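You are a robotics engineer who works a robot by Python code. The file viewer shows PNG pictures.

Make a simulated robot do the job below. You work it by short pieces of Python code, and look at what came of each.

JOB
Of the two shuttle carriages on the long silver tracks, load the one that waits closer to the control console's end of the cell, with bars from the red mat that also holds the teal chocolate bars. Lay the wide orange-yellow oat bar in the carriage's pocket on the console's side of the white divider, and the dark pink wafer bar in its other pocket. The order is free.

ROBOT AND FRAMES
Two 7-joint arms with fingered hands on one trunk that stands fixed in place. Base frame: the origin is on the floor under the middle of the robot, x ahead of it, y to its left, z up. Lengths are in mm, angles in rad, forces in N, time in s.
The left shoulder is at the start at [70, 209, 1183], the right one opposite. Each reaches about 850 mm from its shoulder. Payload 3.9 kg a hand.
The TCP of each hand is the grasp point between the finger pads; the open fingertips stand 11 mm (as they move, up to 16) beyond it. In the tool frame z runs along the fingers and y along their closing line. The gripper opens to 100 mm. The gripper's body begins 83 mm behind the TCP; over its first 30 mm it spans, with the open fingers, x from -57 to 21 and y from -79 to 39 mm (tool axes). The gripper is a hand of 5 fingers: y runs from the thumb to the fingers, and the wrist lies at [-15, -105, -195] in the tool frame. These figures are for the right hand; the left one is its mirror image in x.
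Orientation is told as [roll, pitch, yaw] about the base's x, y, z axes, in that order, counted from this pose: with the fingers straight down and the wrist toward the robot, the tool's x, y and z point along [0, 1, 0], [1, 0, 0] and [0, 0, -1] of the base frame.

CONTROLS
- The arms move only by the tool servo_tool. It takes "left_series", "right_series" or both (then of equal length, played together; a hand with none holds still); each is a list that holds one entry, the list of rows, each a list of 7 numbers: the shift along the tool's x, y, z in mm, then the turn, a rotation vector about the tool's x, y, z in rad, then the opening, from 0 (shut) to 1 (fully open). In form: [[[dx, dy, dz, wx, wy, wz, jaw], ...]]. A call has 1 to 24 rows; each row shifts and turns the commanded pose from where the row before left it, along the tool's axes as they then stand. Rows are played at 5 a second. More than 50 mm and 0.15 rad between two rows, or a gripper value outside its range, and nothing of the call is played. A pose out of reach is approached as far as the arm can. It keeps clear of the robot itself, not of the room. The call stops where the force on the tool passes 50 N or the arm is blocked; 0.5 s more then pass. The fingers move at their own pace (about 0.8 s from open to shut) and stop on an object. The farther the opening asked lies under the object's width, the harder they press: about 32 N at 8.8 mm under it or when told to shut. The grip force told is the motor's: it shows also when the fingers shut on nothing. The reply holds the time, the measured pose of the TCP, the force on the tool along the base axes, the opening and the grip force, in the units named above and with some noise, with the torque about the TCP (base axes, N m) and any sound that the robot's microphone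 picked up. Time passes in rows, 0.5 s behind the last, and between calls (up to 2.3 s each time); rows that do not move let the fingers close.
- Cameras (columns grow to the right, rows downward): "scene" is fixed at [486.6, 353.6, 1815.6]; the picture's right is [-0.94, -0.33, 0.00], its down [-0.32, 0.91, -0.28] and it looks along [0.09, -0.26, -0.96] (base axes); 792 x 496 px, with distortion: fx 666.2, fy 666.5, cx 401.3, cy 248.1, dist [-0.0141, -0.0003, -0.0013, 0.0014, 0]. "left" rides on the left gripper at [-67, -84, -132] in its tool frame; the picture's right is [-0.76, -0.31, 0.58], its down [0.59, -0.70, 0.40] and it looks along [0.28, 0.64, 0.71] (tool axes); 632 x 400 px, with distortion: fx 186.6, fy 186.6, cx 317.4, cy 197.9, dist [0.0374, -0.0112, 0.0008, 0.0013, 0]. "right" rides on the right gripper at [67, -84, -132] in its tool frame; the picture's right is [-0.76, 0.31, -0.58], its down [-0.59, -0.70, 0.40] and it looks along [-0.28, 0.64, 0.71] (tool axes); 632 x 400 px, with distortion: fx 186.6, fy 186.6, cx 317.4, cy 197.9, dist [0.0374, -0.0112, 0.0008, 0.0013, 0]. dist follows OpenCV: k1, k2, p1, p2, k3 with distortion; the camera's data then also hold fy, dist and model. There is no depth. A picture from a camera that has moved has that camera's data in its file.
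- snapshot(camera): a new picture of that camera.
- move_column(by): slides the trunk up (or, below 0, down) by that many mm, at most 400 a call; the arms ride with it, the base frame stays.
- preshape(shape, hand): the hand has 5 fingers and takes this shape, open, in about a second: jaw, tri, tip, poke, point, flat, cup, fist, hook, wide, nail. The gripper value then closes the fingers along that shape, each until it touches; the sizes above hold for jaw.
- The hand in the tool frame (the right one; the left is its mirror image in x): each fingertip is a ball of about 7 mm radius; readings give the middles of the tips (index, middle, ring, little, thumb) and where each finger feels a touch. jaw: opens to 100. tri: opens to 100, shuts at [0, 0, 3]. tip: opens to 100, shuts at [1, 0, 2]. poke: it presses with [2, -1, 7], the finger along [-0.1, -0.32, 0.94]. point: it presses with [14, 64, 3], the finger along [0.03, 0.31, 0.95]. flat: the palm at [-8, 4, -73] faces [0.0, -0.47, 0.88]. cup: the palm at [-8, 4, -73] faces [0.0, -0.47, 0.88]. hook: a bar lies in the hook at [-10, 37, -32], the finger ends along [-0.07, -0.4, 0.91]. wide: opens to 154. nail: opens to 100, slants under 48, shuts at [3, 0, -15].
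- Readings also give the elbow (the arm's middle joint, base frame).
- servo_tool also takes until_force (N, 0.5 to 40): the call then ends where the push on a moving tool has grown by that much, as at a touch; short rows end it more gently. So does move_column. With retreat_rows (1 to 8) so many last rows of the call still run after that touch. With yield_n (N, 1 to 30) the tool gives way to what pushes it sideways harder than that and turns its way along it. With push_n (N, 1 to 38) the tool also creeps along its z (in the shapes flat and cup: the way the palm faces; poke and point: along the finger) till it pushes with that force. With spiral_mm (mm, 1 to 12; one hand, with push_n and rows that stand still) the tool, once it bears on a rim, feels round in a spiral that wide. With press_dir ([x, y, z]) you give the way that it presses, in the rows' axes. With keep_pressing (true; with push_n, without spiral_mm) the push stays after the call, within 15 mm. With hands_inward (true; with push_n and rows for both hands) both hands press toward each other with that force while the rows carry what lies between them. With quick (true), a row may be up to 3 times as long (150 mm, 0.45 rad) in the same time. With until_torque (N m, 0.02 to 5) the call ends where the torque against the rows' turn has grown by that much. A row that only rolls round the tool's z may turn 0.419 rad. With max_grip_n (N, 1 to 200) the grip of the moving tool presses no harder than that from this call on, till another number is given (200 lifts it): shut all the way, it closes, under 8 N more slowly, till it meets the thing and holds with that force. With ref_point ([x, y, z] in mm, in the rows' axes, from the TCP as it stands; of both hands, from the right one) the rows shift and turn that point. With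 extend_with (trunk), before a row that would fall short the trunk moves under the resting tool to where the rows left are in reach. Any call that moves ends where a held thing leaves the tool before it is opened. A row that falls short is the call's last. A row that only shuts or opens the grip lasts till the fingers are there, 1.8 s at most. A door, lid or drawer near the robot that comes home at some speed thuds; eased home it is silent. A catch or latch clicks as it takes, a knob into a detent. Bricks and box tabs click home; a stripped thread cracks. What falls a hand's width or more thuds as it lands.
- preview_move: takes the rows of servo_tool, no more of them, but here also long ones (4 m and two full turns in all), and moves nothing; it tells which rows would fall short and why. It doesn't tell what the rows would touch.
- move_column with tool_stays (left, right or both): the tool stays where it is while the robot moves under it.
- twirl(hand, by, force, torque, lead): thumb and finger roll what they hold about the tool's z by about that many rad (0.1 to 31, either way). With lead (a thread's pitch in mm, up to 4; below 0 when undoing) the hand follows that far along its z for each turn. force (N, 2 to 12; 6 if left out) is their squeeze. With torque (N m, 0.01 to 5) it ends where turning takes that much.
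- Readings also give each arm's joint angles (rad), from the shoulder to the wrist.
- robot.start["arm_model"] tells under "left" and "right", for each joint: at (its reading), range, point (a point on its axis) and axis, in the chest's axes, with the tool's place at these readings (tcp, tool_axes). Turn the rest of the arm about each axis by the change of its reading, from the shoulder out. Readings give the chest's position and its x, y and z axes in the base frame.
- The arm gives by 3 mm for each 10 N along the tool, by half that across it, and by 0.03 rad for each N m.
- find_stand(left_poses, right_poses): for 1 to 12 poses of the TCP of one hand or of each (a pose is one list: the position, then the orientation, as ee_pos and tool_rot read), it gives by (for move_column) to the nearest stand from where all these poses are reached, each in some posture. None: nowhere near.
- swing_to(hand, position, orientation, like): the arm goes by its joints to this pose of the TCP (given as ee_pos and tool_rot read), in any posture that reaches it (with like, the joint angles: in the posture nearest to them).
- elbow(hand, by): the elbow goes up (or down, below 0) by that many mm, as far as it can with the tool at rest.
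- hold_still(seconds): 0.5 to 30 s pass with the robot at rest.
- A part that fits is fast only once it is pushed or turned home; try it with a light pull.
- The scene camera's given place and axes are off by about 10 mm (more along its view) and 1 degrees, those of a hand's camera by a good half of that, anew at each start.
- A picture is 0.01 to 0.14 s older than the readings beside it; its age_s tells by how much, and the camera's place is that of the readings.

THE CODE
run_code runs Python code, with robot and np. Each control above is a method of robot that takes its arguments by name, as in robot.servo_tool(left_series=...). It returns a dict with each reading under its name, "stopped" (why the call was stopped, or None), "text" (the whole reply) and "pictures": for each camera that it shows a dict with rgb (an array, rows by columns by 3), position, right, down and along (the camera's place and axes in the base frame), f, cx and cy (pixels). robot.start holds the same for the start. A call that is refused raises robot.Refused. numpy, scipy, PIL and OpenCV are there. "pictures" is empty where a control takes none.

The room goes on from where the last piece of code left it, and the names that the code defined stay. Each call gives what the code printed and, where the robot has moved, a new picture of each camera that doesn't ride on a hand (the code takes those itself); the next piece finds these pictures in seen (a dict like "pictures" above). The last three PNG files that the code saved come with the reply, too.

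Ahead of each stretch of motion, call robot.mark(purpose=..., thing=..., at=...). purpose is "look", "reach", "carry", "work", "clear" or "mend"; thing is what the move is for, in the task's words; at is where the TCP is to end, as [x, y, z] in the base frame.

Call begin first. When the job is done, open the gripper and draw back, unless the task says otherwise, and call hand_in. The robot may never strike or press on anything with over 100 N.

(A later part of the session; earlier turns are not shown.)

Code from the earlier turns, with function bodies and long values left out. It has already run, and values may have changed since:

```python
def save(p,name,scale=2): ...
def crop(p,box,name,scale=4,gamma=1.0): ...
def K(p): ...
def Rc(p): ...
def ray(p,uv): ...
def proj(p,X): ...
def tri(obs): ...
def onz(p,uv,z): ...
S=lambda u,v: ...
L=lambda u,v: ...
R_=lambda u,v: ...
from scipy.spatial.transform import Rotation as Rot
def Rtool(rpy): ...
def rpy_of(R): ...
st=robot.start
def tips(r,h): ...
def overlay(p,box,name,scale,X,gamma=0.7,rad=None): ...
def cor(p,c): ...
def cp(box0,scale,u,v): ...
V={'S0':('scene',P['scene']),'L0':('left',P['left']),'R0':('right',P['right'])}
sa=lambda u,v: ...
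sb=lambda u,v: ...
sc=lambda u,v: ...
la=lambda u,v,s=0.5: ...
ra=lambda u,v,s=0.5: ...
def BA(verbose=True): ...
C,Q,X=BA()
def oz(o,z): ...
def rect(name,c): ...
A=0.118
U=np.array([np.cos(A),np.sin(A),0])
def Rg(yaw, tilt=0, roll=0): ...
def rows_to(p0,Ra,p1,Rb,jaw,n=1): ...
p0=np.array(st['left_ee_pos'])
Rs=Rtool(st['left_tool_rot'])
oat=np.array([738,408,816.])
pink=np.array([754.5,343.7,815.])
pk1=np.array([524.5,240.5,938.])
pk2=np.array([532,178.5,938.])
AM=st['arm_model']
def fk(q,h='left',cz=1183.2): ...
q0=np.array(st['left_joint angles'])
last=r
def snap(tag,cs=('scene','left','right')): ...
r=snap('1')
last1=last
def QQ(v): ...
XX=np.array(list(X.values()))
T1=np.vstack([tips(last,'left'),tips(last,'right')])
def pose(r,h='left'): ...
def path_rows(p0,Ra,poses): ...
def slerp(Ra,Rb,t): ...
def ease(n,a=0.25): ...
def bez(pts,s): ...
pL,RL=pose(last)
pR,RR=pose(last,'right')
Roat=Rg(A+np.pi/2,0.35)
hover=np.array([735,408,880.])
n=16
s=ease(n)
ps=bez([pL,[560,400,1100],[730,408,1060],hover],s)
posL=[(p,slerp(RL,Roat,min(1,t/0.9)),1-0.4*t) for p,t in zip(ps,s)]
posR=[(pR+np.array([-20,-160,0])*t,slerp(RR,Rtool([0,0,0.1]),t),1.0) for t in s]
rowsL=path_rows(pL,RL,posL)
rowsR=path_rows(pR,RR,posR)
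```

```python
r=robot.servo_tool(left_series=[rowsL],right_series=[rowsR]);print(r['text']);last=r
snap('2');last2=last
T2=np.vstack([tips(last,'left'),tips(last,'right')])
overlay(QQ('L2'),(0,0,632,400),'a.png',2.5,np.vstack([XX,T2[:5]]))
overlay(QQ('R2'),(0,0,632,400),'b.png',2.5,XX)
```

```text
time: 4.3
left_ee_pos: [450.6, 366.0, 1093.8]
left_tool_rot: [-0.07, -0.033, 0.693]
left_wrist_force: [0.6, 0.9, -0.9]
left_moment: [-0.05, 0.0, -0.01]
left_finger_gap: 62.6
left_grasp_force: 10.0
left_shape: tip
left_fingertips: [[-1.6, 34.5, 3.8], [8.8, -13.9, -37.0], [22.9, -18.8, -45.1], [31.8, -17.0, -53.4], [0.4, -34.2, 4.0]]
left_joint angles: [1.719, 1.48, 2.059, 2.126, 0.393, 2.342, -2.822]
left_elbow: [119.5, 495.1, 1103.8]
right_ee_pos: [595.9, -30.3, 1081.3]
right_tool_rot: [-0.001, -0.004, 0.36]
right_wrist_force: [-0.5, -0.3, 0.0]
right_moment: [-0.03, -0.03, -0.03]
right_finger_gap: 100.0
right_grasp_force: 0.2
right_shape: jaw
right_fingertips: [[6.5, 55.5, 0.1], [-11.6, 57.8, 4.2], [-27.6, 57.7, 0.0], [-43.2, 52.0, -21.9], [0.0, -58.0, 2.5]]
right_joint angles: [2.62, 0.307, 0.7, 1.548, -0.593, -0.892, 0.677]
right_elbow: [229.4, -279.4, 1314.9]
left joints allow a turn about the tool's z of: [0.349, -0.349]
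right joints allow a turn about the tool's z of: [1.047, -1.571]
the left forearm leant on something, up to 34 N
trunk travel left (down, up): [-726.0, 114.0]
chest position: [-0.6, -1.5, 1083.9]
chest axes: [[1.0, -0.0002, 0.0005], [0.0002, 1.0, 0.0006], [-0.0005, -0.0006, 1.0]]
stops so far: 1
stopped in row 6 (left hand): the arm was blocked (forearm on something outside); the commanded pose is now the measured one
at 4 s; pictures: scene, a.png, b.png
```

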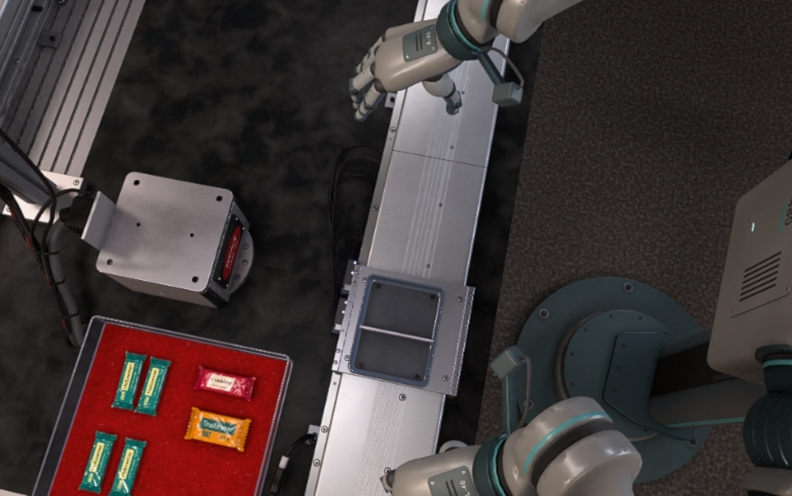

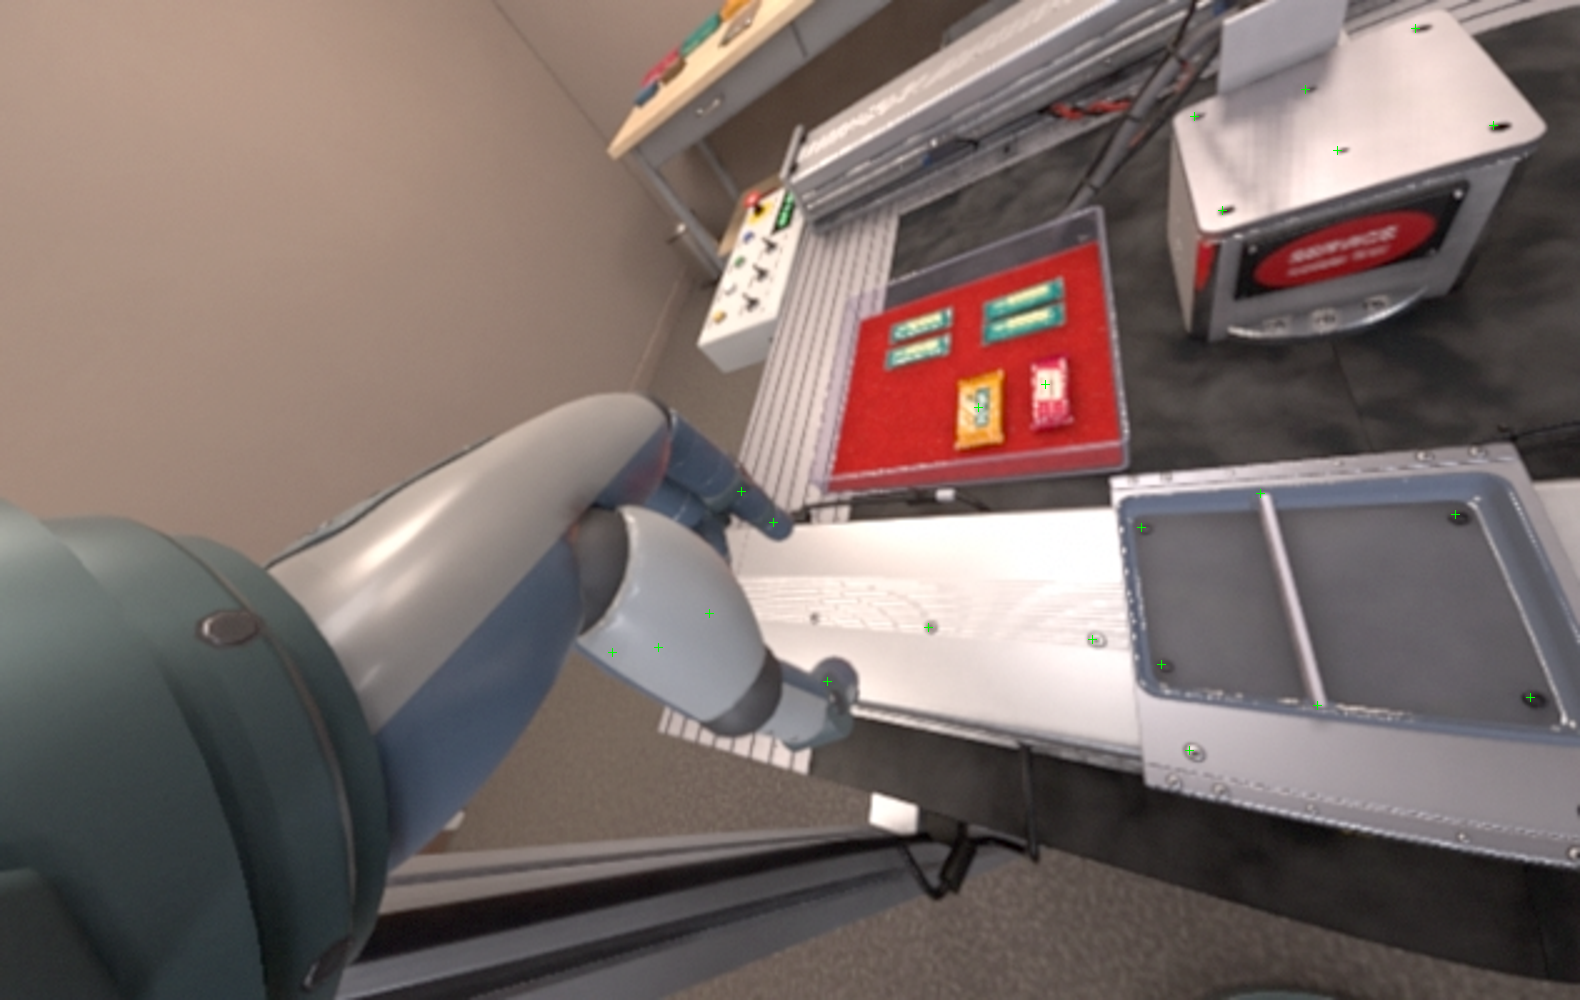

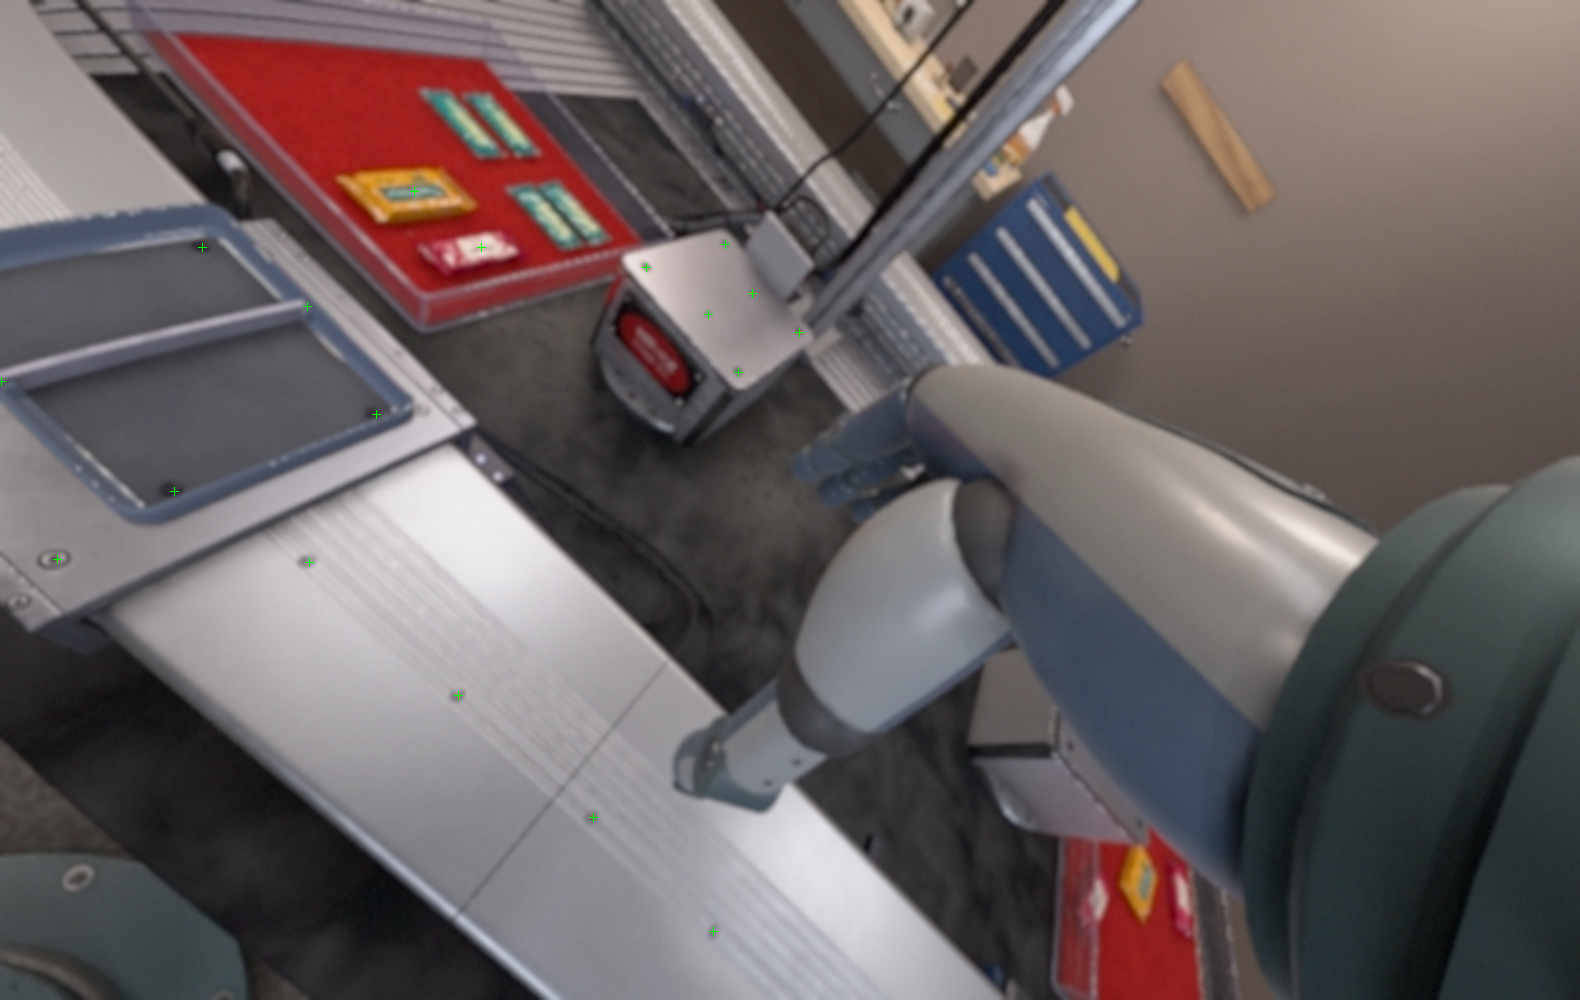

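```python
overlay(QQ('L0'),(160,230,480,400),'a.png',5,[],gamma=0.6)
overlay(QQ('L1'),(160,230,480,400),'b.png',5,[],gamma=0.6)
overlay(QQ('L2'),(120,260,440,400),'c.png',5,[],gamma=0.6)
for v in ['L0','L1','L2']: print(v,QQ(v)['position'])
print(fk(last['left_joint angles'],cz=1083.9)[2])
```

```text
L0 [ 312.673  245.706 1331.224]
L1 [ 311.763  244.405 1231.123]
L2 [ 419.007  261.302 1231.902]
[[  70.5    140.4   1083.9  ]
 [  70.5    209.6   1083.9  ]
 [  78.215  295.692 1085.098]
 [ 120.061  494.211 1105.408]
 [ 203.094  454.12  1168.622]
 [ 348.093  318.297 1282.629]
 [ 376.579  337.908 1239.84 ]]
at 4 s; pictures: a.png, b.png, c.png
```

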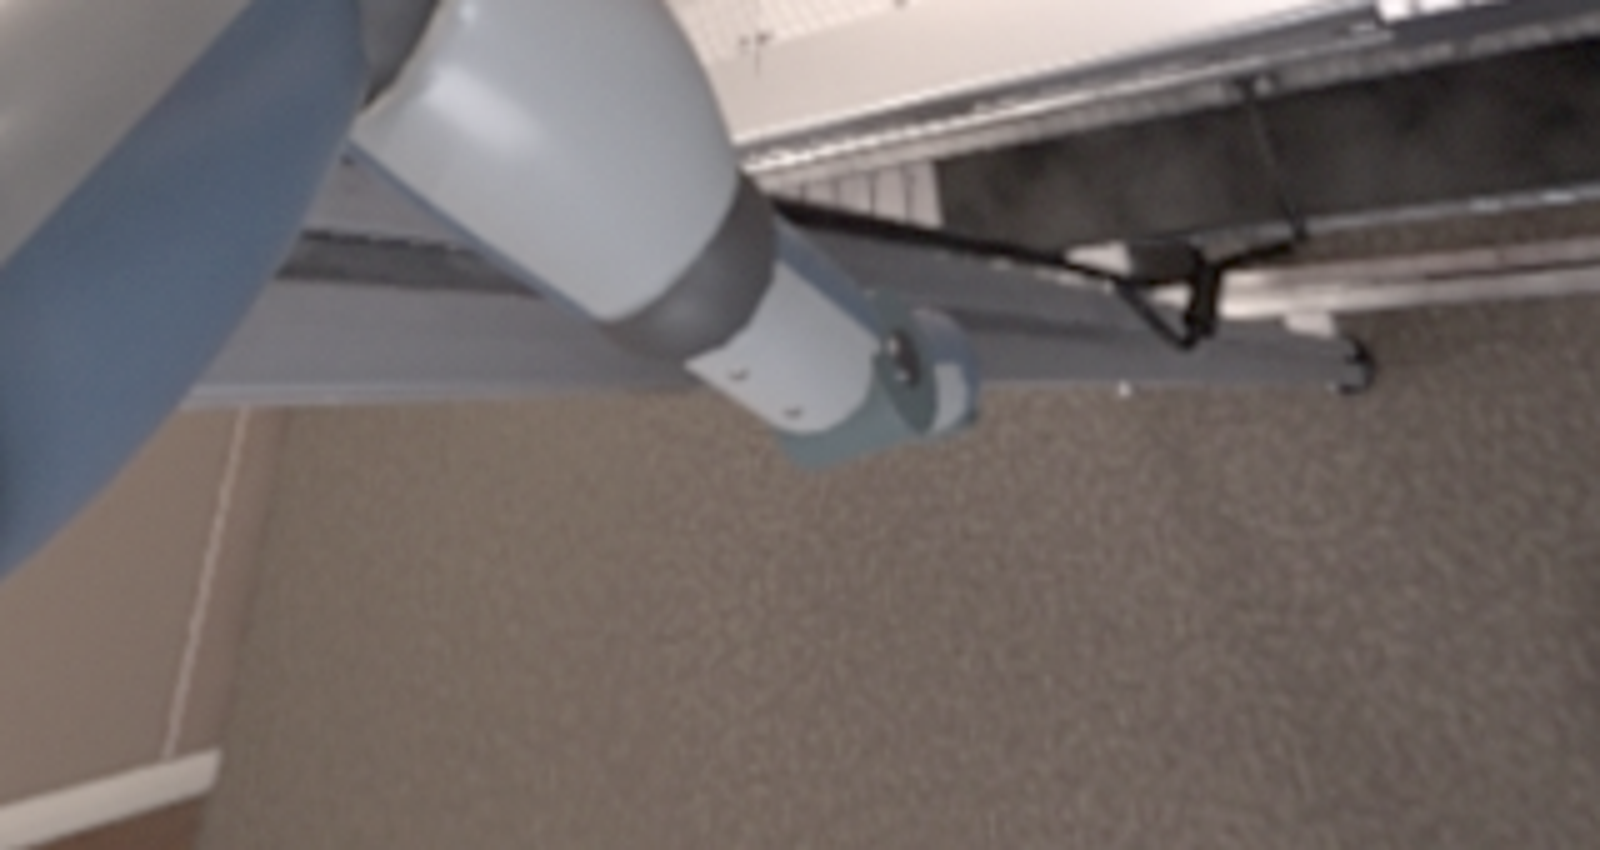

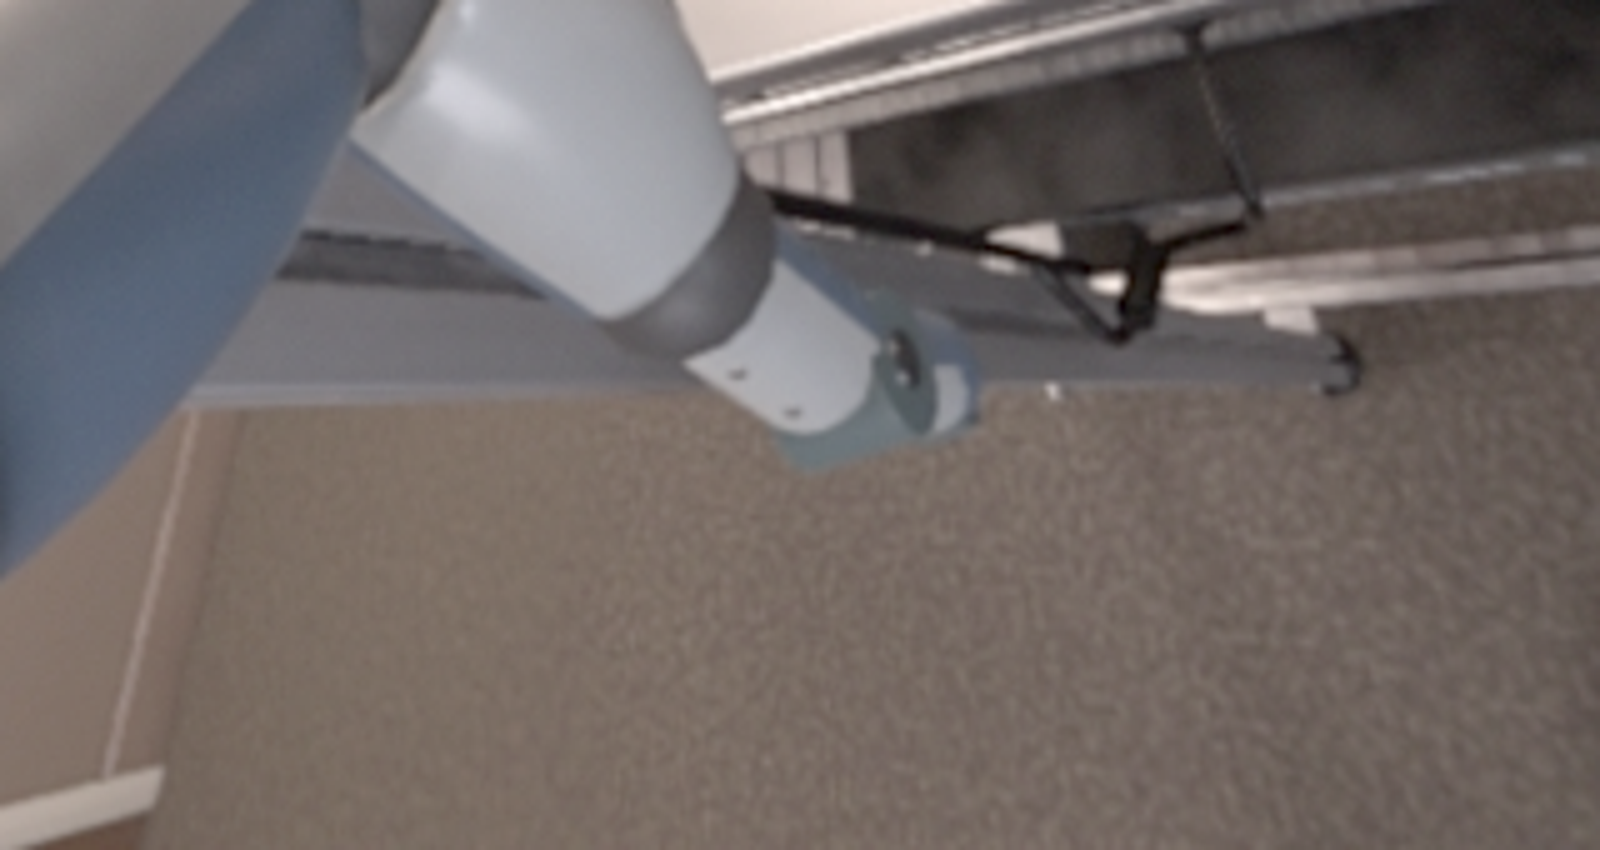

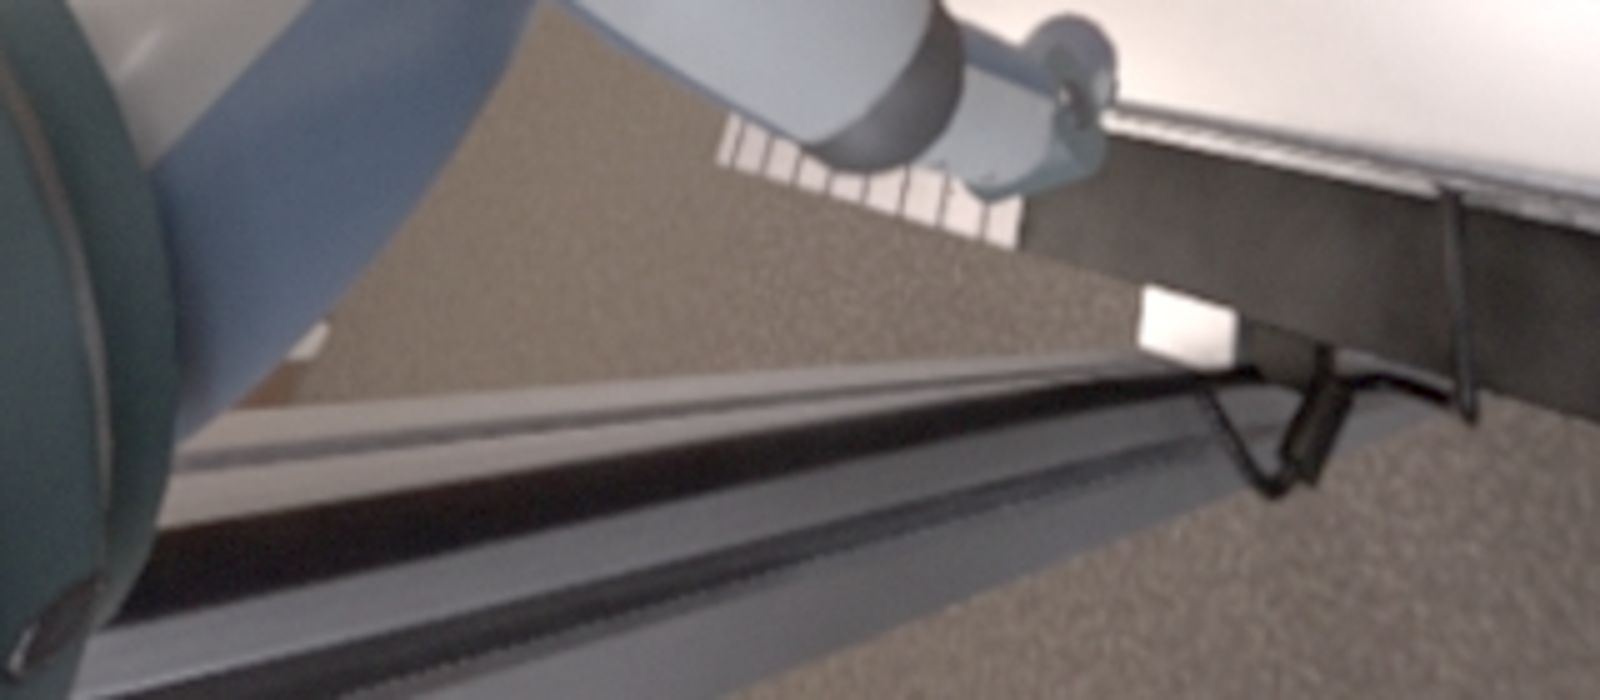

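```python
def az(v,box,u,vv):
    o,d=ray(QQ(v),cp(box,5,u,vv));return o[:2],np.arctan2(d[1],d[0]),np.degrees(np.arcsin(d[2]))
def inter(a,b):
    d1=np.array([np.cos(a[1]),np.sin(a[1])]);d2=np.array([np.cos(b[1]),np.sin(b[1])])
    t=np.linalg.solve(np.array([d1,-d2]).T,b[0]-a[0]);return a[0]+t[0]*d1
b0=(160,230);b2=(120,260)
e1=[az('L1',b0,*u) for u in [(300,405),(650,392),(1000,388)]];print('near edge L1',[(round(np.degrees(e[1]),1),round(e[2])) for e in e1])
e2=[az('L2',b2,*u) for u in [(740,690),(1000,590),(1240,490)]];print('near edge L2',[(round(np.degrees(e[1]),1),round(e[2])) for e in e2])
print('corner -x,-y',inter(e1[1],e2[1]))
g1=[az('L1',b0,*u) for u in [(330,260),(500,280),(1000,320)]];print('groove L1',[(round(np.degrees(e[1]),1),round(e[2])) for e in g1])
g2=[az('L2',b2,*u) for u in [(300,672),(700,565),(1100,462)]];print('groove L2',[(round(np.degrees(e[1]),1),round(e[2])) for e in g2])
print('groove',inter(g1[1],g2[1]))
f1=[az('L1',b0,*u) for u in [(800,222),(930,245)]];print('edge L1',[(round(np.degrees(e[1]),1),round(e[2])) for e in f1])
f2=[az('L2',b2,*u) for u in [(300,570),(700,470)]];print('edge L2',[(round(np.degrees(e[1]),1),round(e[2])) for e in f2])
print('corner +x,-y',inter(f1[0],f2[1]))
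h2=[az('L2',b2,*u) for u in [(300,405),(700,385)]];print('far edge L2',[(round(np.degrees(e[1]),1),round(e[2])) for e in h2])
print('foot',onz(QQ('L0'),cp(b0,5,1350,365),10),onz(QQ('L1'),cp(b0,5,1335,362),10))
print('bracket',tri([(QQ('L0'),cp(b0,5,1120,243)),(QQ('L1'),cp(b0,5,1055,222)),(QQ('L2'),cp(b2,5,1236,312))]))
print('cable',tri([(QQ('L0'),cp(b0,5,1190,345)),(QQ('L1'),cp(b0,5,1120,340)),(QQ('L2'),cp(b2,5,1275,492))]))
```

```text
near edge L1 [(np.float64(94.1), -31), (np.float64(94.0), -48), (np.float64(94.1), -66)]
near edge L2 [(np.float64(128.4), -46), (np.float64(128.6), -57), (np.float64(128.2), -69)]
corner -x,-y [300.321 410.075]
groove L1 [(np.float64(86.9), -31), (np.float64(87.2), -39), (np.float64(86.5), -66)]
groove L2 [(np.float64(122.6), -30), (np.float64(122.5), -45), (np.float64(122.5), -63)]
groove [320.193 416.409]
edge L1 [(np.float64(79.8), -55), (np.float64(79.4), -62)]
edge L2 [(np.float64(119.2), -30), (np.float64(118.1), -45)]
corner +x,-y [340.988 407.558]
far edge L2 [(np.float64(113.2), -28), (np.float64(113.8), -44)]
foot [316.346 424.132  10.   ] [319.253 422.474  10.   ]
bracket (array([364.556, 413.772, 780.559]), [2.6, 1.0, 1.5])
cable (array([318.276, 383.527, 797.683]), [0.5, 0.4, 0.6])
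at 4 s; pictures: none, as the robot has not moved
```

```python
def jac(q,h,cz):
    p,R,_=fk(q,h,cz);J=np.zeros((6,7))
    for i in range(7):
        d=np.array(q,float);d[i]+=1e-5;p2,R2,_=fk(d,h,cz)
        J[:3,i]=(p2-p)/1e-5/1000;J[3:,i]=Rot.from_matrix(R2@R.T).as_rotvec()/1e-5
    return p,R,J
def track(q,p1,R1,h='left',cz=1084,n=10):
    q=np.array(q,float);p0,R0_,_=fk(q,h,cz)
    for k in range(1,n+1):
        pt=p0+(p1-p0)*k/n;Rt=slerp(R0_,R1,k/n)
        for it in range(3):
            p,R,J=jac(q,h,cz);e=np.r_[(pt-p)/1000,Rot.from_matrix(Rt@R.T).as_rotvec()]
            q=q+J.T@np.linalg.solve(J@J.T+1e-6*np.eye(6),e)
    return q
for h in ['left','right']:
    qa=np.array(last1[h+'_joint angles']);qb=np.array(last2[h+'_joint angles'])
    p,R,_=fk(qb,h,1084);print(h,track(qa,p,R,h),qb)
LIM=np.array(AM['left']['range'])
def segd(a,b,c,lo=0):
    t=np.clip((c-a)@(b-a)/max((b-a)@(b-a),1e-9),0,1);return np.linalg.norm(a+t*(b-a)-c)
CORN=np.array([[300,410],[342,407],[337,455],[295,450],[320,410]],float)
def clear(q,cz=1084):
    p,R,pts=fk(q,'left',cz);ch=[pts[1],pts[3],pts[4],pts[5],p+R@[15,-20,-90],p]
    post=min(segd(a[:2],b[:2],c) for a,b in zip(ch,ch[1:]) for c in CORN)
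    m=1e9
    for a,b in [(pts[1],pts[3]),(pts[3],pts[5]),(pts[4],pts[5])]:
        for t in np.linspace(0,1,25):
            x=a+(b-a)*t;u=x@U;du=max(470-u,u-628,0);m=min(m,np.hypot(du,max(x[2]-936,0)))
    return round(post),round(m)
def swivel(q,n,step,cz=1084):
    q=np.array(q,float);p0,R0_,_=fk(q,'left',cz);out=[q.copy()];prev=None
    for k in range(n):
        p,R,J=jac(q,'left',cz);nv=np.linalg.svd(J)[2][-1]
        if prev is None:
            if (fk(q+nv*1e-3,'left',cz)[2][3][2]-fk(q,'left',cz)[2][3][2])<0: nv=-nv
        elif nv@prev<0: nv=-nv
        prev=nv;q=track(q+nv*step,p0,R0_,'left',cz,1);out.append(q.copy())
    return out
qn=np.array(last['left_joint angles'])
for q in swivel(qn,14,0.25): print(q,fk(q,cz=1084)[2][3].round(),clear(q),'LIM' if ((q<LIM[:,0])|(q>LIM[:,1])).any() else '')
print(robot.preview_move(left_series=[[[0,0,-1,0,0,0,.6]]]).keys())
```

```text
left [ 1.693  1.479  2.086  2.126  0.388  2.346 -2.826] [ 1.719  1.48   2.059  2.126  0.393  2.342 -2.822]
right [ 2.614  0.314  0.71   1.548 -0.606 -0.899  0.687] [ 2.62   0.307  0.7    1.548 -0.593 -0.892  0.677]
[ 1.719  1.48   2.059  2.126  0.393  2.342 -2.822] [ 120.  494. 1106.] (34, 317) 
[ 1.89   1.486  1.882  2.126  0.421  2.318 -2.801] [ 117.  494. 1109.] (35, 320) 
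[ 2.062  1.49   1.704  2.126  0.445  2.297 -2.783] [ 115.  494. 1112.] (35, 322) 
[ 2.235  1.49   1.527  2.126  0.468  2.277 -2.766] [ 113.  494. 1116.] (36, 325) 
[ 2.407  1.488  1.349  2.126  0.491  2.256 -2.75 ] [ 111.  494. 1119.] (36, 327) 
[ 2.579  1.483  1.172  2.126  0.515  2.235 -2.733] [ 108.  494. 1122.] (37, 330) 
[ 2.75   1.475  0.994  2.126  0.543  2.21  -2.713] [ 105.  494. 1126.] (38, 333) 
[ 2.918  1.462  0.818  2.126  0.576  2.18  -2.69 ] [ 102.  494. 1131.] (38, 336) 
[ 3.082  1.44   0.643  2.126  0.62   2.141 -2.661] [  97.  493. 1138.] (40, 339) LIM
[ 3.235  1.403  0.475  2.126  0.681  2.084 -2.62 ] [  91.  491. 1148.] (41, 344) LIM
[ 3.361  1.344  0.324  2.126  0.767  2.002 -2.566] [  82.  488. 1162.] (44, 349) LIM
[ 3.448  1.259  0.205  2.126  0.88   1.892 -2.501] [  70.  482. 1182.] (48, 355) LIM
[ 3.496  1.152  0.115  2.126  1.01   1.761 -2.435] [  56.  471. 1207.] (52, 357) LIM
[ 3.517  1.031  0.047  2.126  1.148  1.621 -2.377] [  43.  456. 1234.] (58, 357) LIM
[ 3.521  0.903 -0.009  2.126  1.289  1.478 -2.332] [  32.  436. 1260.] (64, 357) LIM
dict_keys(['stopped', 'text', 'every row is in reach', 'left fingertips at the last pose, as now bent (base frame)', 'pictures'])
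at 5 s; pictures: scene
```

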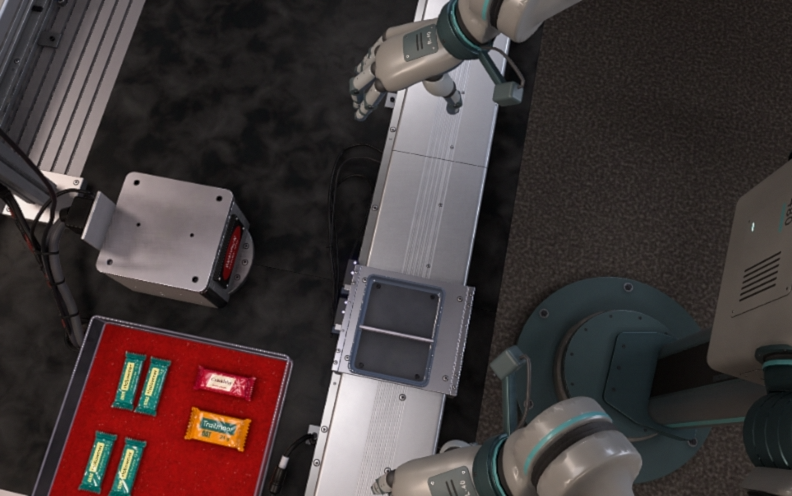

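```python
import time
# faster FK / Jacobian
_m=AM['left'];_ax=np.array(_m['axis']);_ax/=np.linalg.norm(_ax,axis=1)[:,None];_pt=np.array(_m['point']);_at=np.array(_m['at'])
def rod(a,t):
    Kx=np.array([[0,-a[2],a[1]],[a[2],0,-a[0]],[-a[1],a[0],0]]);return np.eye(3)+np.sin(t)*Kx+(1-np.cos(t))*Kx@Kx
_u,_,_v=np.linalg.svd(np.array(_m['tool_axes']).T);_RT=_u@_v
def fkj(q,cz=1084):
    R=np.eye(3);t=np.zeros(3);pts=[];axs=[]
    for i in range(7):
        pts.append(R@_pt[i]+t);axs.append(R@_ax[i]);Ri=rod(_ax[i],q[i]-_at[i]);t=R@(_pt[i]-Ri@_pt[i])+t;R=R@Ri
    p=R@np.array(_m['tcp'])+t;pts=np.array(pts);axs=np.array(axs)
    J=np.vstack([np.cross(axs,p-pts).T/1000,axs.T]);off=np.array([0,0,cz])
    return p+off,R@_RT,pts+off,J
def trk(q,p1,R1,cz=1084,n=10,log=None):
    q=np.array(q,float);p0,Ra,_,_=fkj(q,cz)
    for k in range(1,n+1):
        pt=p0+(p1-p0)*k/n;Rt=slerp(Ra,R1,k/n)
        for it in range(3):
            p,R,_,J=fkj(q,cz);e=np.r_[(pt-p)/1000,Rot.from_matrix(Rt@R.T).as_rotvec()]
            q=q+J.T@np.linalg.solve(J@J.T+1e-6*np.eye(6),e)
        if log is not None: log.append(q.copy())
    return q
def marg(q): return float(np.minimum(q-LIM[:,0],LIM[:,1]-q).min().round(2))
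log=[];q=qn
for p,R,j in posL[5:]: q=trk(q,p,R,n=3);print(q,fkj(q)[2][3].round(),clear(q),marg(q))
qh=q
print('swivel at hover')
sols=[]
for sg in (1,-1):
    q=qh.copy();prev=None
    for k in range(16):
        J=fkj(q)[3];nv=np.linalg.svd(J)[2][-1]
        if prev is None: nv=nv*np.sign(nv[2])*sg
        elif nv@prev<0: nv=-nv
        prev=nv;q=trk(q+nv*0.25,hover,Roat,n=1);sols.append(q.copy())
        line=[qn+(q-qn)*t for t in np.linspace(0,1,21)]
        print(sg,k,q,fkj(q)[2][3].round(),clear(q),marg(q),'way',[clear(x)[0] for x in line[1:16:2]])
```

```text
[ 1.682  1.285  1.992  1.899  0.193  2.332 -2.663] [ 175.  478. 1108.] (5, 275) 0.34
[ 1.662  1.185  1.964  1.768  0.115  2.315 -2.575] [ 202.  465. 1108.] (4, 255) 0.43
[ 1.638  1.082  1.945  1.625  0.051  2.287 -2.48 ] [ 229.  450. 1106.] (7, 236) 0.52
[ 1.606  0.975  1.937  1.472 -0.003  2.248 -2.379] [ 254.  432. 1101.] (7, 217) 0.61
[ 1.569  0.866  1.939  1.31  -0.048  2.198 -2.27 ] [ 278.  410. 1094.] (2, 198) 0.63
[ 1.527  0.759  1.951  1.146 -0.085  2.139 -2.151] [ 298.  387. 1085.] (22, 177) 0.61
[ 1.482  0.656  1.969  0.985 -0.115  2.074 -2.023] [ 315.  363. 1074.] (44, 156) 0.6
[ 1.438  0.565  1.99   0.839 -0.137  2.01  -1.891] [ 327.  340. 1062.] (65, 136) 0.58
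[ 1.396  0.53   2.009  0.78  -0.135  1.943 -1.832] [ 330.  331. 1051.] (74, 119) 0.56
[ 1.366  0.516  2.021  0.758 -0.131  1.901 -1.799] [ 331.  328. 1043.] (77, 107) 0.55
[ 1.352  0.512  2.025  0.75  -0.129  1.883 -1.784] [ 331.  327. 1039.] (79, 102) 0.54
swivel at hover
1 0 [ 1.293  0.481  2.194  0.75  -0.287  1.911 -1.846] [ 331.  321. 1028.] (84, 91) 0.37 way [21, 2, 2, 8, 14, 10, 4, 24]
1 1 [ 1.24   0.44   2.363  0.75  -0.446  1.93  -1.907] [ 332.  313. 1016.] (92, 81) 0.2 way [22, 1, 3, 9, 16, 8, 8, 28]
1 2 [ 1.195  0.391  2.532  0.75  -0.606  1.938 -1.967] [ 333.  303. 1006.] (102, 72) 0.03 way [22, 0, 5, 9, 15, 4, 12, 34]
1 3 [ 1.159  0.332  2.702  0.75  -0.765  1.934 -2.022] [334. 291. 998.] (114, 65) -0.14 way [23, 2, 3, 7, 13, 0, 18, 42]
1 4 [ 1.133  0.267  2.874  0.75  -0.924  1.915 -2.071] [336. 277. 991.] (128, 59) -0.31 way [23, 4, 1, 4, 11, 3, 24, 51]
1 5 [ 1.12   0.195  3.046  0.75  -1.08   1.881 -2.112] [338. 262. 987.] (143, 55) -0.48 way [24, 5, 1, 2, 8, 8, 32, 61]
1 6 [ 1.119  0.121  3.219  0.75  -1.233  1.834 -2.143] [340. 246. 986.] (158, 54) -0.65 way [25, 7, 4, 1, 4, 13, 39, 71]
1 7 [ 1.132  0.047  3.394  0.75  -1.381  1.774 -2.163] [342. 230. 988.] (174, 55) -0.83 way [26, 10, 7, 4, 0, 18, 47, 81]
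1 8 [ 1.157 -0.024  3.57   0.75  -1.525  1.705 -2.172] [345. 214. 993.] (190, 60) -1.0 way [27, 12, 4, 4, 1, 22, 54, 90]
1 9 [ 1.193 -0.089  3.746  0.75  -1.667  1.63  -2.17 ] [ 347.  200. 1000.] (204, 67) -1.18 way [28, 15, 0, 1, 1, 25, 59, 98]
1 10 [ 1.241 -0.145  3.923  0.75  -1.806  1.552 -2.158] [ 349.  188. 1011.] (216, 76) -1.36 way [29, 18, 4, 2, 2, 26, 62, 102]
1 11 [ 1.296 -0.191  4.1    0.75  -1.945  1.474 -2.137] [ 351.  178. 1023.] (224, 87) -1.53 way [30, 21, 8, 6, 1, 23, 61, 104]
1 12 [ 1.358 -0.226  4.276  0.75  -2.084  1.398 -2.107] [ 353.  170. 1036.] (230, 99) -1.71 way [32, 25, 14, 4, 0, 16, 56, 102]
1 13 [ 1.424 -0.25   4.451  0.75  -2.227  1.327 -2.069] [ 354.  165. 1050.] (233, 111) -1.89 way [33, 29, 20, 0, 5, 7, 49, 97]
1 14 [ 1.491 -0.261  4.623  0.75  -2.374  1.261 -2.023] [ 355.  163. 1064.] (234, 123) -2.06 way [34, 34, 22, 3, 2, 3, 39, 89]
1 15 [ 1.558 -0.262  4.792  0.75  -2.526  1.202 -1.97 ] [ 356.  163. 1078.] (234, 126) -2.23 way [35, 38, 2, 1, 10, 6, 28, 80]
-1 0 [ 1.415  0.533  1.857  0.75   0.027  1.846 -1.723] [ 331.  331. 1052.] (75, 113) 0.71 way [20, 4, 1, 6, 13, 13, 0, 18]
-1 1 [ 1.481  0.544  1.688  0.75   0.183  1.804 -1.665] [ 331.  333. 1064.] (73, 123) 0.72 way [20, 4, 1, 6, 13, 13, 0, 17]
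-1 2 [ 1.547  0.546  1.52   0.75   0.338  1.755 -1.609] [ 332.  333. 1076.] (72, 126) 0.72 way [19, 5, 2, 7, 13, 12, 0, 18]
-1 3 [ 1.613  0.538  1.353  0.75   0.494  1.702 -1.556] [ 332.  332. 1089.] (74, 128) 0.72 way [19, 5, 2, 8, 14, 10, 2, 19]
-1 4 [ 1.677  0.521  1.186  0.75   0.652  1.644 -1.508] [ 333.  328. 1101.] (77, 130) 0.72 way [19, 6, 2, 9, 16, 8, 4, 22]
-1 5 [ 1.736  0.495  1.022  0.75   0.812  1.584 -1.465] [ 334.  323. 1113.] (82, 132) 0.72 way [19, 6, 1, 11, 14, 5, 7, 26]
-1 6 [ 1.79   0.46   0.86   0.75   0.975  1.52  -1.428] [ 336.  317. 1123.] (89, 133) 0.72 way [18, 6, 0, 10, 11, 1, 11, 31]
-1 7 [ 1.836  0.418  0.7    0.75   1.142  1.455 -1.399] [ 338.  308. 1133.] (97, 135) 0.72 way [18, 6, 0, 8, 7, 1, 16, 37]
-1 8 [ 1.874  0.369  0.543  0.75   1.312  1.389 -1.379] [ 339.  298. 1142.] (107, 136) 0.72 way [18, 6, 1, 6, 3, 3, 22, 44]
-1 9 [ 1.904  0.314  0.39   0.75   1.487  1.325 -1.368] [ 341.  287. 1149.] (118, 136) 0.72 way [18, 6, 2, 4, 1, 8, 28, 52]
-1 10 [ 1.924  0.255  0.239  0.75   1.666  1.263 -1.368] [ 343.  275. 1154.] (131, 137) 0.66 way [17, 6, 3, 2, 3, 13, 36, 61]
-1 11 [ 1.934  0.194  0.092  0.75   1.849  1.207 -1.381] [ 345.  261. 1157.] (144, 137) 0.59 way [17, 6, 4, 1, 1, 19, 45, 70]
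-1 12 [ 1.935  0.132 -0.053  0.75   2.035  1.157 -1.405] [ 347.  248. 1158.] (157, 137) 0.53 way [17, 6, 5, 1, 5, 24, 52, 79]
-1 13 [ 1.928  0.071 -0.195  0.75   2.222  1.116 -1.44 ] [ 349.  235. 1157.] (170, 137) 0.47 way [16, 6, 5, 2, 8, 30, 59, 88]
-1 14 [ 1.912  0.012 -0.337  0.75   2.411  1.084 -1.486] [ 351.  222. 1154.] (183, 137) 0.41 way [16, 6, 3, 3, 12, 37, 66, 97]
-1 15 [ 1.888 -0.043 -0.478  0.75   2.599  1.063 -1.541] [ 352.  210. 1149.] (195, 136) 0.26 way [16, 6, 2, 1, 15, 43, 72, 105]
at 5 s; pictures: none, as the robot has not moved
```

```python
def clear(q,cz=1084):
    p,R,pts,_=fkj(q,cz);ch=[pts[1],pts[3],pts[4],pts[5],p+R@[15,-20,-90],p]
    post=min(segd(a[:2],b[:2],c) for a,b in zip(ch,ch[1:]) for c in CORN)
    t=np.linspace(0,1,25)[:,None];x=np.vstack([a+(b-a)*t for a,b in [(pts[1],pts[3]),(pts[3],pts[5]),(pts[4],pts[5])]]);u=x@U
    m=np.hypot(np.maximum(np.maximum(470-u,u-628),0),np.maximum(x[:,2]-936,0)).min()
    return round(post),round(m)
Rpink=Rg(A+np.pi/2,0.40)
job=[(hover,Roat),(oat,Roat),(oat+[-5,0,90],Roat),(np.array([660,360,985.]),Roat),(pk1+[0,0,45],Roat),(pk1,Roat),(pk1+[0,0,50],Roat),(np.array([680,310,985.]),Rpink),(pink+[0,0,65],Rpink),(pink,Rpink),(pink+[-5,0,90],Rpink),(np.array([670,290,985.]),Rpink),(pk2+[0,0,45],Rpink),(pk2,Rpink),(pk2+[0,0,120],Rpink)]
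def simjob(q,job,show=False):
    L_=[]
    for p,R in job:
        lg=[];q=trk(q,p,R,n=6,log=lg);L_+=lg
        if show: print(p.round(),q,fkj(q)[2][3].round(),min(clear(x)[0] for x in lg),min(clear(x)[1] for x in lg),min(marg(x) for x in lg))
    return min(clear(x)[0] for x in L_),min(clear(x)[1] for x in L_),min(marg(x) for x in L_)
cands=[]
for wp in [np.array([540,270,1060.]),np.array([520,310,1090.]),np.array([580,300,1040.])]:
  for k in [7,9,10,11,12]:
    q=trk(sols[16+k],np.array([700,390,1000.]),Roat);q=trk(q,wp,Roat)
    line=[qn+(q-qn)*t for t in np.linspace(0,1,21)]
    tp=np.array([fkj(x)[0] for x in line])
    dev=max(segd(tp[0],tp[-1],x) for x in tp)
    print(wp,k,q,fkj(q)[2][3].round(),'way',[clear(x)[0] for x in line[1::2]],'dev',round(dev),'zmin',tp[:,2].min().round(),'job',simjob(q,[(np.array([700,390,1000.]),Roat)]+job))
    cands.append((wp,q))
```

```text
[ 540.  270. 1060.] 7 [ 2.691  0.568  0.626  1.813  1.096  1.975 -1.232] [ 201.  349. 1301.] way [32, 28, 25, 24, 28, 35, 45, 58, 73, 91] dev 70 zmin 1034.0 job (67, 71, 0.34)
[ 540.  270. 1060.] 9 [ 2.837  0.33   0.385  1.813  1.47   1.663 -1.152] [ 179.  292. 1339.] way [33, 29, 26, 29, 38, 50, 66, 88, 114, 141] dev 119 zmin 1010.0 job (108, 73, 0.18)
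[ 540.  270. 1060.] 10 [ 2.886  0.19   0.276  1.813  1.665  1.515 -1.151] [ 169.  255. 1352.] way [33, 29, 26, 33, 43, 57, 79, 107, 140, 171] dev 147 zmin 992.0 job (127, 74, 0.11)
[ 540.  270. 1060.] 11 [ 2.92   0.043  0.174  1.813  1.867  1.379 -1.181] [ 162.  216. 1359.] way [33, 29, 27, 35, 47, 65, 92, 128, 168, 203] dev 176 zmin 971.0 job (144, 74, 0.05)
[ 540.  270. 1060.] 12 [ 2.939 -0.107  0.076  1.813  2.075  1.262 -1.242] [ 157.  176. 1358.] way [33, 28, 29, 38, 51, 74, 110, 152, 198, 234] dev 205 zmin 949.0 job (158, 74, 0.0)
[ 520.  310. 1090.] 7 [ 2.839  0.653  0.54   1.855  1.072  2.002 -1.35 ] [ 165.  372. 1304.] way [33, 30, 28, 28, 29, 37, 47, 58, 71, 85] dev 87 zmin 1054.0 job (65, 71, 0.23)
[ 520.  310. 1090.] 9 [ 2.971  0.397  0.3    1.855  1.453  1.677 -1.262] [ 144.  312. 1344.] way [33, 30, 29, 31, 40, 53, 69, 89, 111, 131] dev 139 zmin 1028.0 job (106, 73, 0.1)
[ 520.  310. 1090.] 10 [ 3.01   0.25   0.195  1.855  1.648  1.524 -1.259] [ 136.  275. 1358.] way [33, 30, 28, 34, 45, 61, 82, 108, 136, 158] dev 168 zmin 1009.0 job (127, 74, 0.07)
[ 520.  310. 1090.] 11 [ 3.032  0.099  0.097  1.855  1.847  1.385 -1.286] [ 131.  234. 1366.] way [33, 30, 28, 37, 50, 69, 96, 129, 162, 186] dev 197 zmin 987.0 job (144, 74, 0.05)
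[ 520.  310. 1090.] 12 [ 3.04  -0.052  0.003  1.855  2.051  1.265 -1.344] [ 129.  194. 1367.] way [33, 29, 30, 40, 54, 76, 110, 151, 189, 203] dev 227 zmin 963.0 job (158, 74, 0.0)
[ 580.  300. 1040.] 7 [ 2.581  0.574  0.603  1.682  1.068  1.886 -1.255] [ 224.  351. 1284.] way [31, 24, 18, 15, 18, 25, 34, 45, 59, 75] dev 84 zmin 1012.0 job (67, 71, 0.35)
[ 580.  300. 1040.] 9 [ 2.711  0.346  0.347  1.682  1.439  1.593 -1.173] [ 210.  297. 1322.] way [31, 24, 19, 21, 28, 39, 54, 73, 96, 121] dev 134 zmin 984.0 job (107, 73, 0.18)
[ 580.  300. 1040.] 10 [ 2.752  0.213  0.23   1.682  1.635  1.452 -1.168] [ 204.  263. 1335.] way [31, 24, 19, 24, 33, 46, 65, 91, 120, 150] dev 163 zmin 965.0 job (127, 74, 0.11)
[ 580.  300. 1040.] 11 [ 2.777  0.074  0.119  1.682  1.837  1.323 -1.192] [ 200.  227. 1342.] way [31, 24, 20, 28, 38, 54, 78, 111, 147, 180] dev 194 zmin 942.0 job (144, 74, 0.05)
[ 580.  300. 1040.] 12 [ 2.786 -0.066  0.012  1.682  2.046  1.21  -1.245] [ 198.  189. 1343.] way [31, 23, 22, 30, 42, 62, 94, 133, 175, 210] dev 225 zmin 918.0 job (158, 74, 0.0)
at 5 s; pictures: none, as the robot has not moved
```

```python
pN,RN=pose(last)
res_=[]
tg={}
for wi,wp in enumerate([(540,270,1080),(600,300,1060),(660,350,1030),(700,385,1000),(720,400,960),(620,320,1110),(680,370,1060)]):
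    for k in [8,9,10,11]:
        q=trk(sols[16+k],np.array([700,390,1000.]),Roat);tg[(wp,k)]=trk(q,np.array(wp,float),Roat)
for p1 in [(440,300,1095),(440,260,1095),(410,280,1095),(410,240,1095),(470,240,1095),(440,300,1140),(420,260,1140),(440,220,1120)]:
  for f in [0,0.3,0.6,1.0]:
    R1=slerp(RN,Roat,f);lg=[];q1=trk(qn,np.array(p1,float),R1,log=lg)
    c1=[clear(x)[0] for x in lg]
    if c1[0]<34 or min(marg(x) for x in lg)<0.05: continue
    for (wp,k),q in tg.items():
        line=[q1+(q-q1)*t for t in np.linspace(0,1,13)]
        tp=np.array([fkj(x)[0] for x in line]);cl=min(clear(x)[0] for x in line)
        over=tp[(tp@U<690)&(tp@U>400)]
        res_.append((cl,p1,f,wp,k,c1[-1],round(over[:,2].min()),round(min(tp[0,2],tp[-1,2])-tp[:,2].min()),round(max(segd(tp[0],tp[-1],x) for x in tp)),round(np.linalg.norm(np.diff(tp,axis=0),axis=1).sum()),marg(q)))
good=[x for x in res_ if x[6]>1000 and x[7]<40 and x[8]<160 and x[10]>0.1]
good.sort(key=lambda x:-x[0])
for x in good[:25]: print(x)
print()
for x in [x for x in good if x[3][0]>=660][:15]: print(x)
```

```text
(52, (410, 240, 1095), 0, (540, 270, 1080), 8, 66, 1041, 39, 85, 230, 0.17)
(35, (470, 240, 1095), 0, (540, 270, 1080), 8, 36, 1042, 38, 86, 206, 0.17)
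at 5 s; pictures: none, as the robot has not moved
```

```python
from scipy.optimize import minimize
def postd(q):
    p,R,pts,_=fkj(q);ch=[pts[1],pts[3],pts[4],pts[5],p+R@[15,-20,-90],p]
    return min(segd(a[:2],b[:2],c) for a,b in zip(ch,ch[1:]) for c in CORN[:2]),p,R,pts
mid=np.array([690,380,1010.])
pRn,RRn=pose(last,'right');rpts=np.array([pRn+RRn@x for x in ([67,-84,-132],[-15,-105,-195],[0,0,-90],[0,56,0],[0,-58,0])])
def evalq(q,show=False):
    c=0;ts=np.array([.05,.1,.2,.3,.4,.5,.6,.7,.85,1]);ds=[];tp=[];dr=[]
    for t in ts:
        d,p,R,pts=postd(qn+(q-qn)*t);ds.append(d);tp.append(p)
        c+=max(0,min(35+150*t,90)-d)**2
        lp=np.array([p+R@[-67,-84,-132],pts[5],p]);dd=np.linalg.norm(lp[:,None]-rpts[None],axis=2).min();dr.append(dd);c+=0.1*max(0,170-dd)**2
    tp=np.array(tp);c+=0.2*max(0,1020-tp[:,2].min())**2+0.2*max(0,min(1094,tp[-1,2])-tp[:,2].min()-30)**2
    c+=1e4*np.sum(np.maximum(0,0.12-np.minimum(q-LIM[:,0],LIM[:,1]-q))**2)*10
    ang=np.linalg.norm(Rot.from_matrix(R.T@Roat).as_rotvec())
    pl=np.linalg.norm(np.diff(np.vstack([pN,tp,mid]),axis=0),axis=1).sum()
    c+=0.3*pl+40*ang+40*np.linalg.norm(Rot.from_matrix(R.T@RN).as_rotvec())
    lg=[];qq=trk(q,mid,Roat,n=4,log=lg);d2=[postd(x)[0] for x in lg]
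    c+=sum(max(0,110-d)**2 for d in d2)*0.3
    if show: print(q,'pose',p.round(),rpy_of(R),'elbow',pts[3].round(),'\n way',np.round(ds),'then',np.round(d2),'right',np.round(min(dr)),'\n',tp.round().tolist(),'len',pl.round(),'cost',round(c,1))
    return c
best=[]
t0=time.time()
for x0 in ([2.8,0.9,0.6,2.1,1.0,1.9,-2.0],[2.8,0.5,0.4,1.9,1.4,1.6,-1.5],[2.7,1.1,0.8,2.2,0.9,2.0,-2.3]):
    s_=minimize(evalq,x0,method='BFGS',options={'maxiter':40,'eps':1e-4});evalq(s_.x,True);best.append(s_.x);print(time.time()-t0)
```

```text
[ 2.862  0.904  1.349  2.405  2.744  0.399 -2.738] pose [ 186. -117. 1220.] [-0.694 -0.412 -0.897] elbow [ 132.  417. 1275.] 
 way [ 42.  48.  59.  69.  78.  87.  97. 111. 133. 160.] then [191. 147. 106. 123.] right 142.0 
 [[456.0, 337.0, 1100.0], [459.0, 307.0, 1107.0], [455.0, 243.0, 1123.0], [439.0, 178.0, 1138.0], [410.0, 115.0, 1152.0], [372.0, 58.0, 1165.0], [327.0, 9.0, 1176.0], [282.0, -32.0, 1187.0], [223.0, -80.0, 1203.0], [186.0, -117.0, 1220.0]] len 1336.0 cost 1053.6
6.811731576919556
[ 2.858  1.194  1.347  2.405  2.747  0.225 -2.126] pose [ 217.  -57. 1353.] [-1.444 -0.318 -0.435] elbow [ 114.  466. 1210.] 
 way [ 41.  47.  59.  70.  81.  92. 103. 114. 132. 152.] then [168. 132. 109. 144.] right 132.0 
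 [[456.0, 343.0, 1100.0], [460.0, 317.0, 1109.0], [460.0, 261.0, 1127.0], [448.0, 201.0, 1147.0], [426.0, 141.0, 1170.0], [393.0, 86.0, 1196.0], [353.0, 39.0, 1224.0], [311.0, 0.0, 1254.0], [254.0, -38.0, 1303.0], [217.0, -57.0, 1353.0]] len 1324.0 cost 1055.4
11.922374486923218
[2.871 1.195 1.507 2.348 1.48  0.152 0.12 ] pose [ 204.  -24. 1466.] [-2.158  0.165 -0.488] elbow [ 107.  466. 1212.] 
 way [ 41.  47.  60.  73.  86.  99. 113. 126. 147. 170.] then [180. 105. 109. 173.] right 187.0 
 [[466.0, 352.0, 1112.0], [479.0, 336.0, 1133.0], [498.0, 295.0, 1180.0], [503.0, 248.0, 1230.0], [493.0, 197.0, 1282.0], [468.0, 145.0, 1331.0], [429.0, 97.0, 1374.0], [379.0, 55.0, 1410.0], [293.0, 6.0, 1448.0], [204.0, -24.0, 1466.0]] len 1471.0 cost 784.4
19.123759269714355
at 5 s; pictures: none, as the robot has not moved
```

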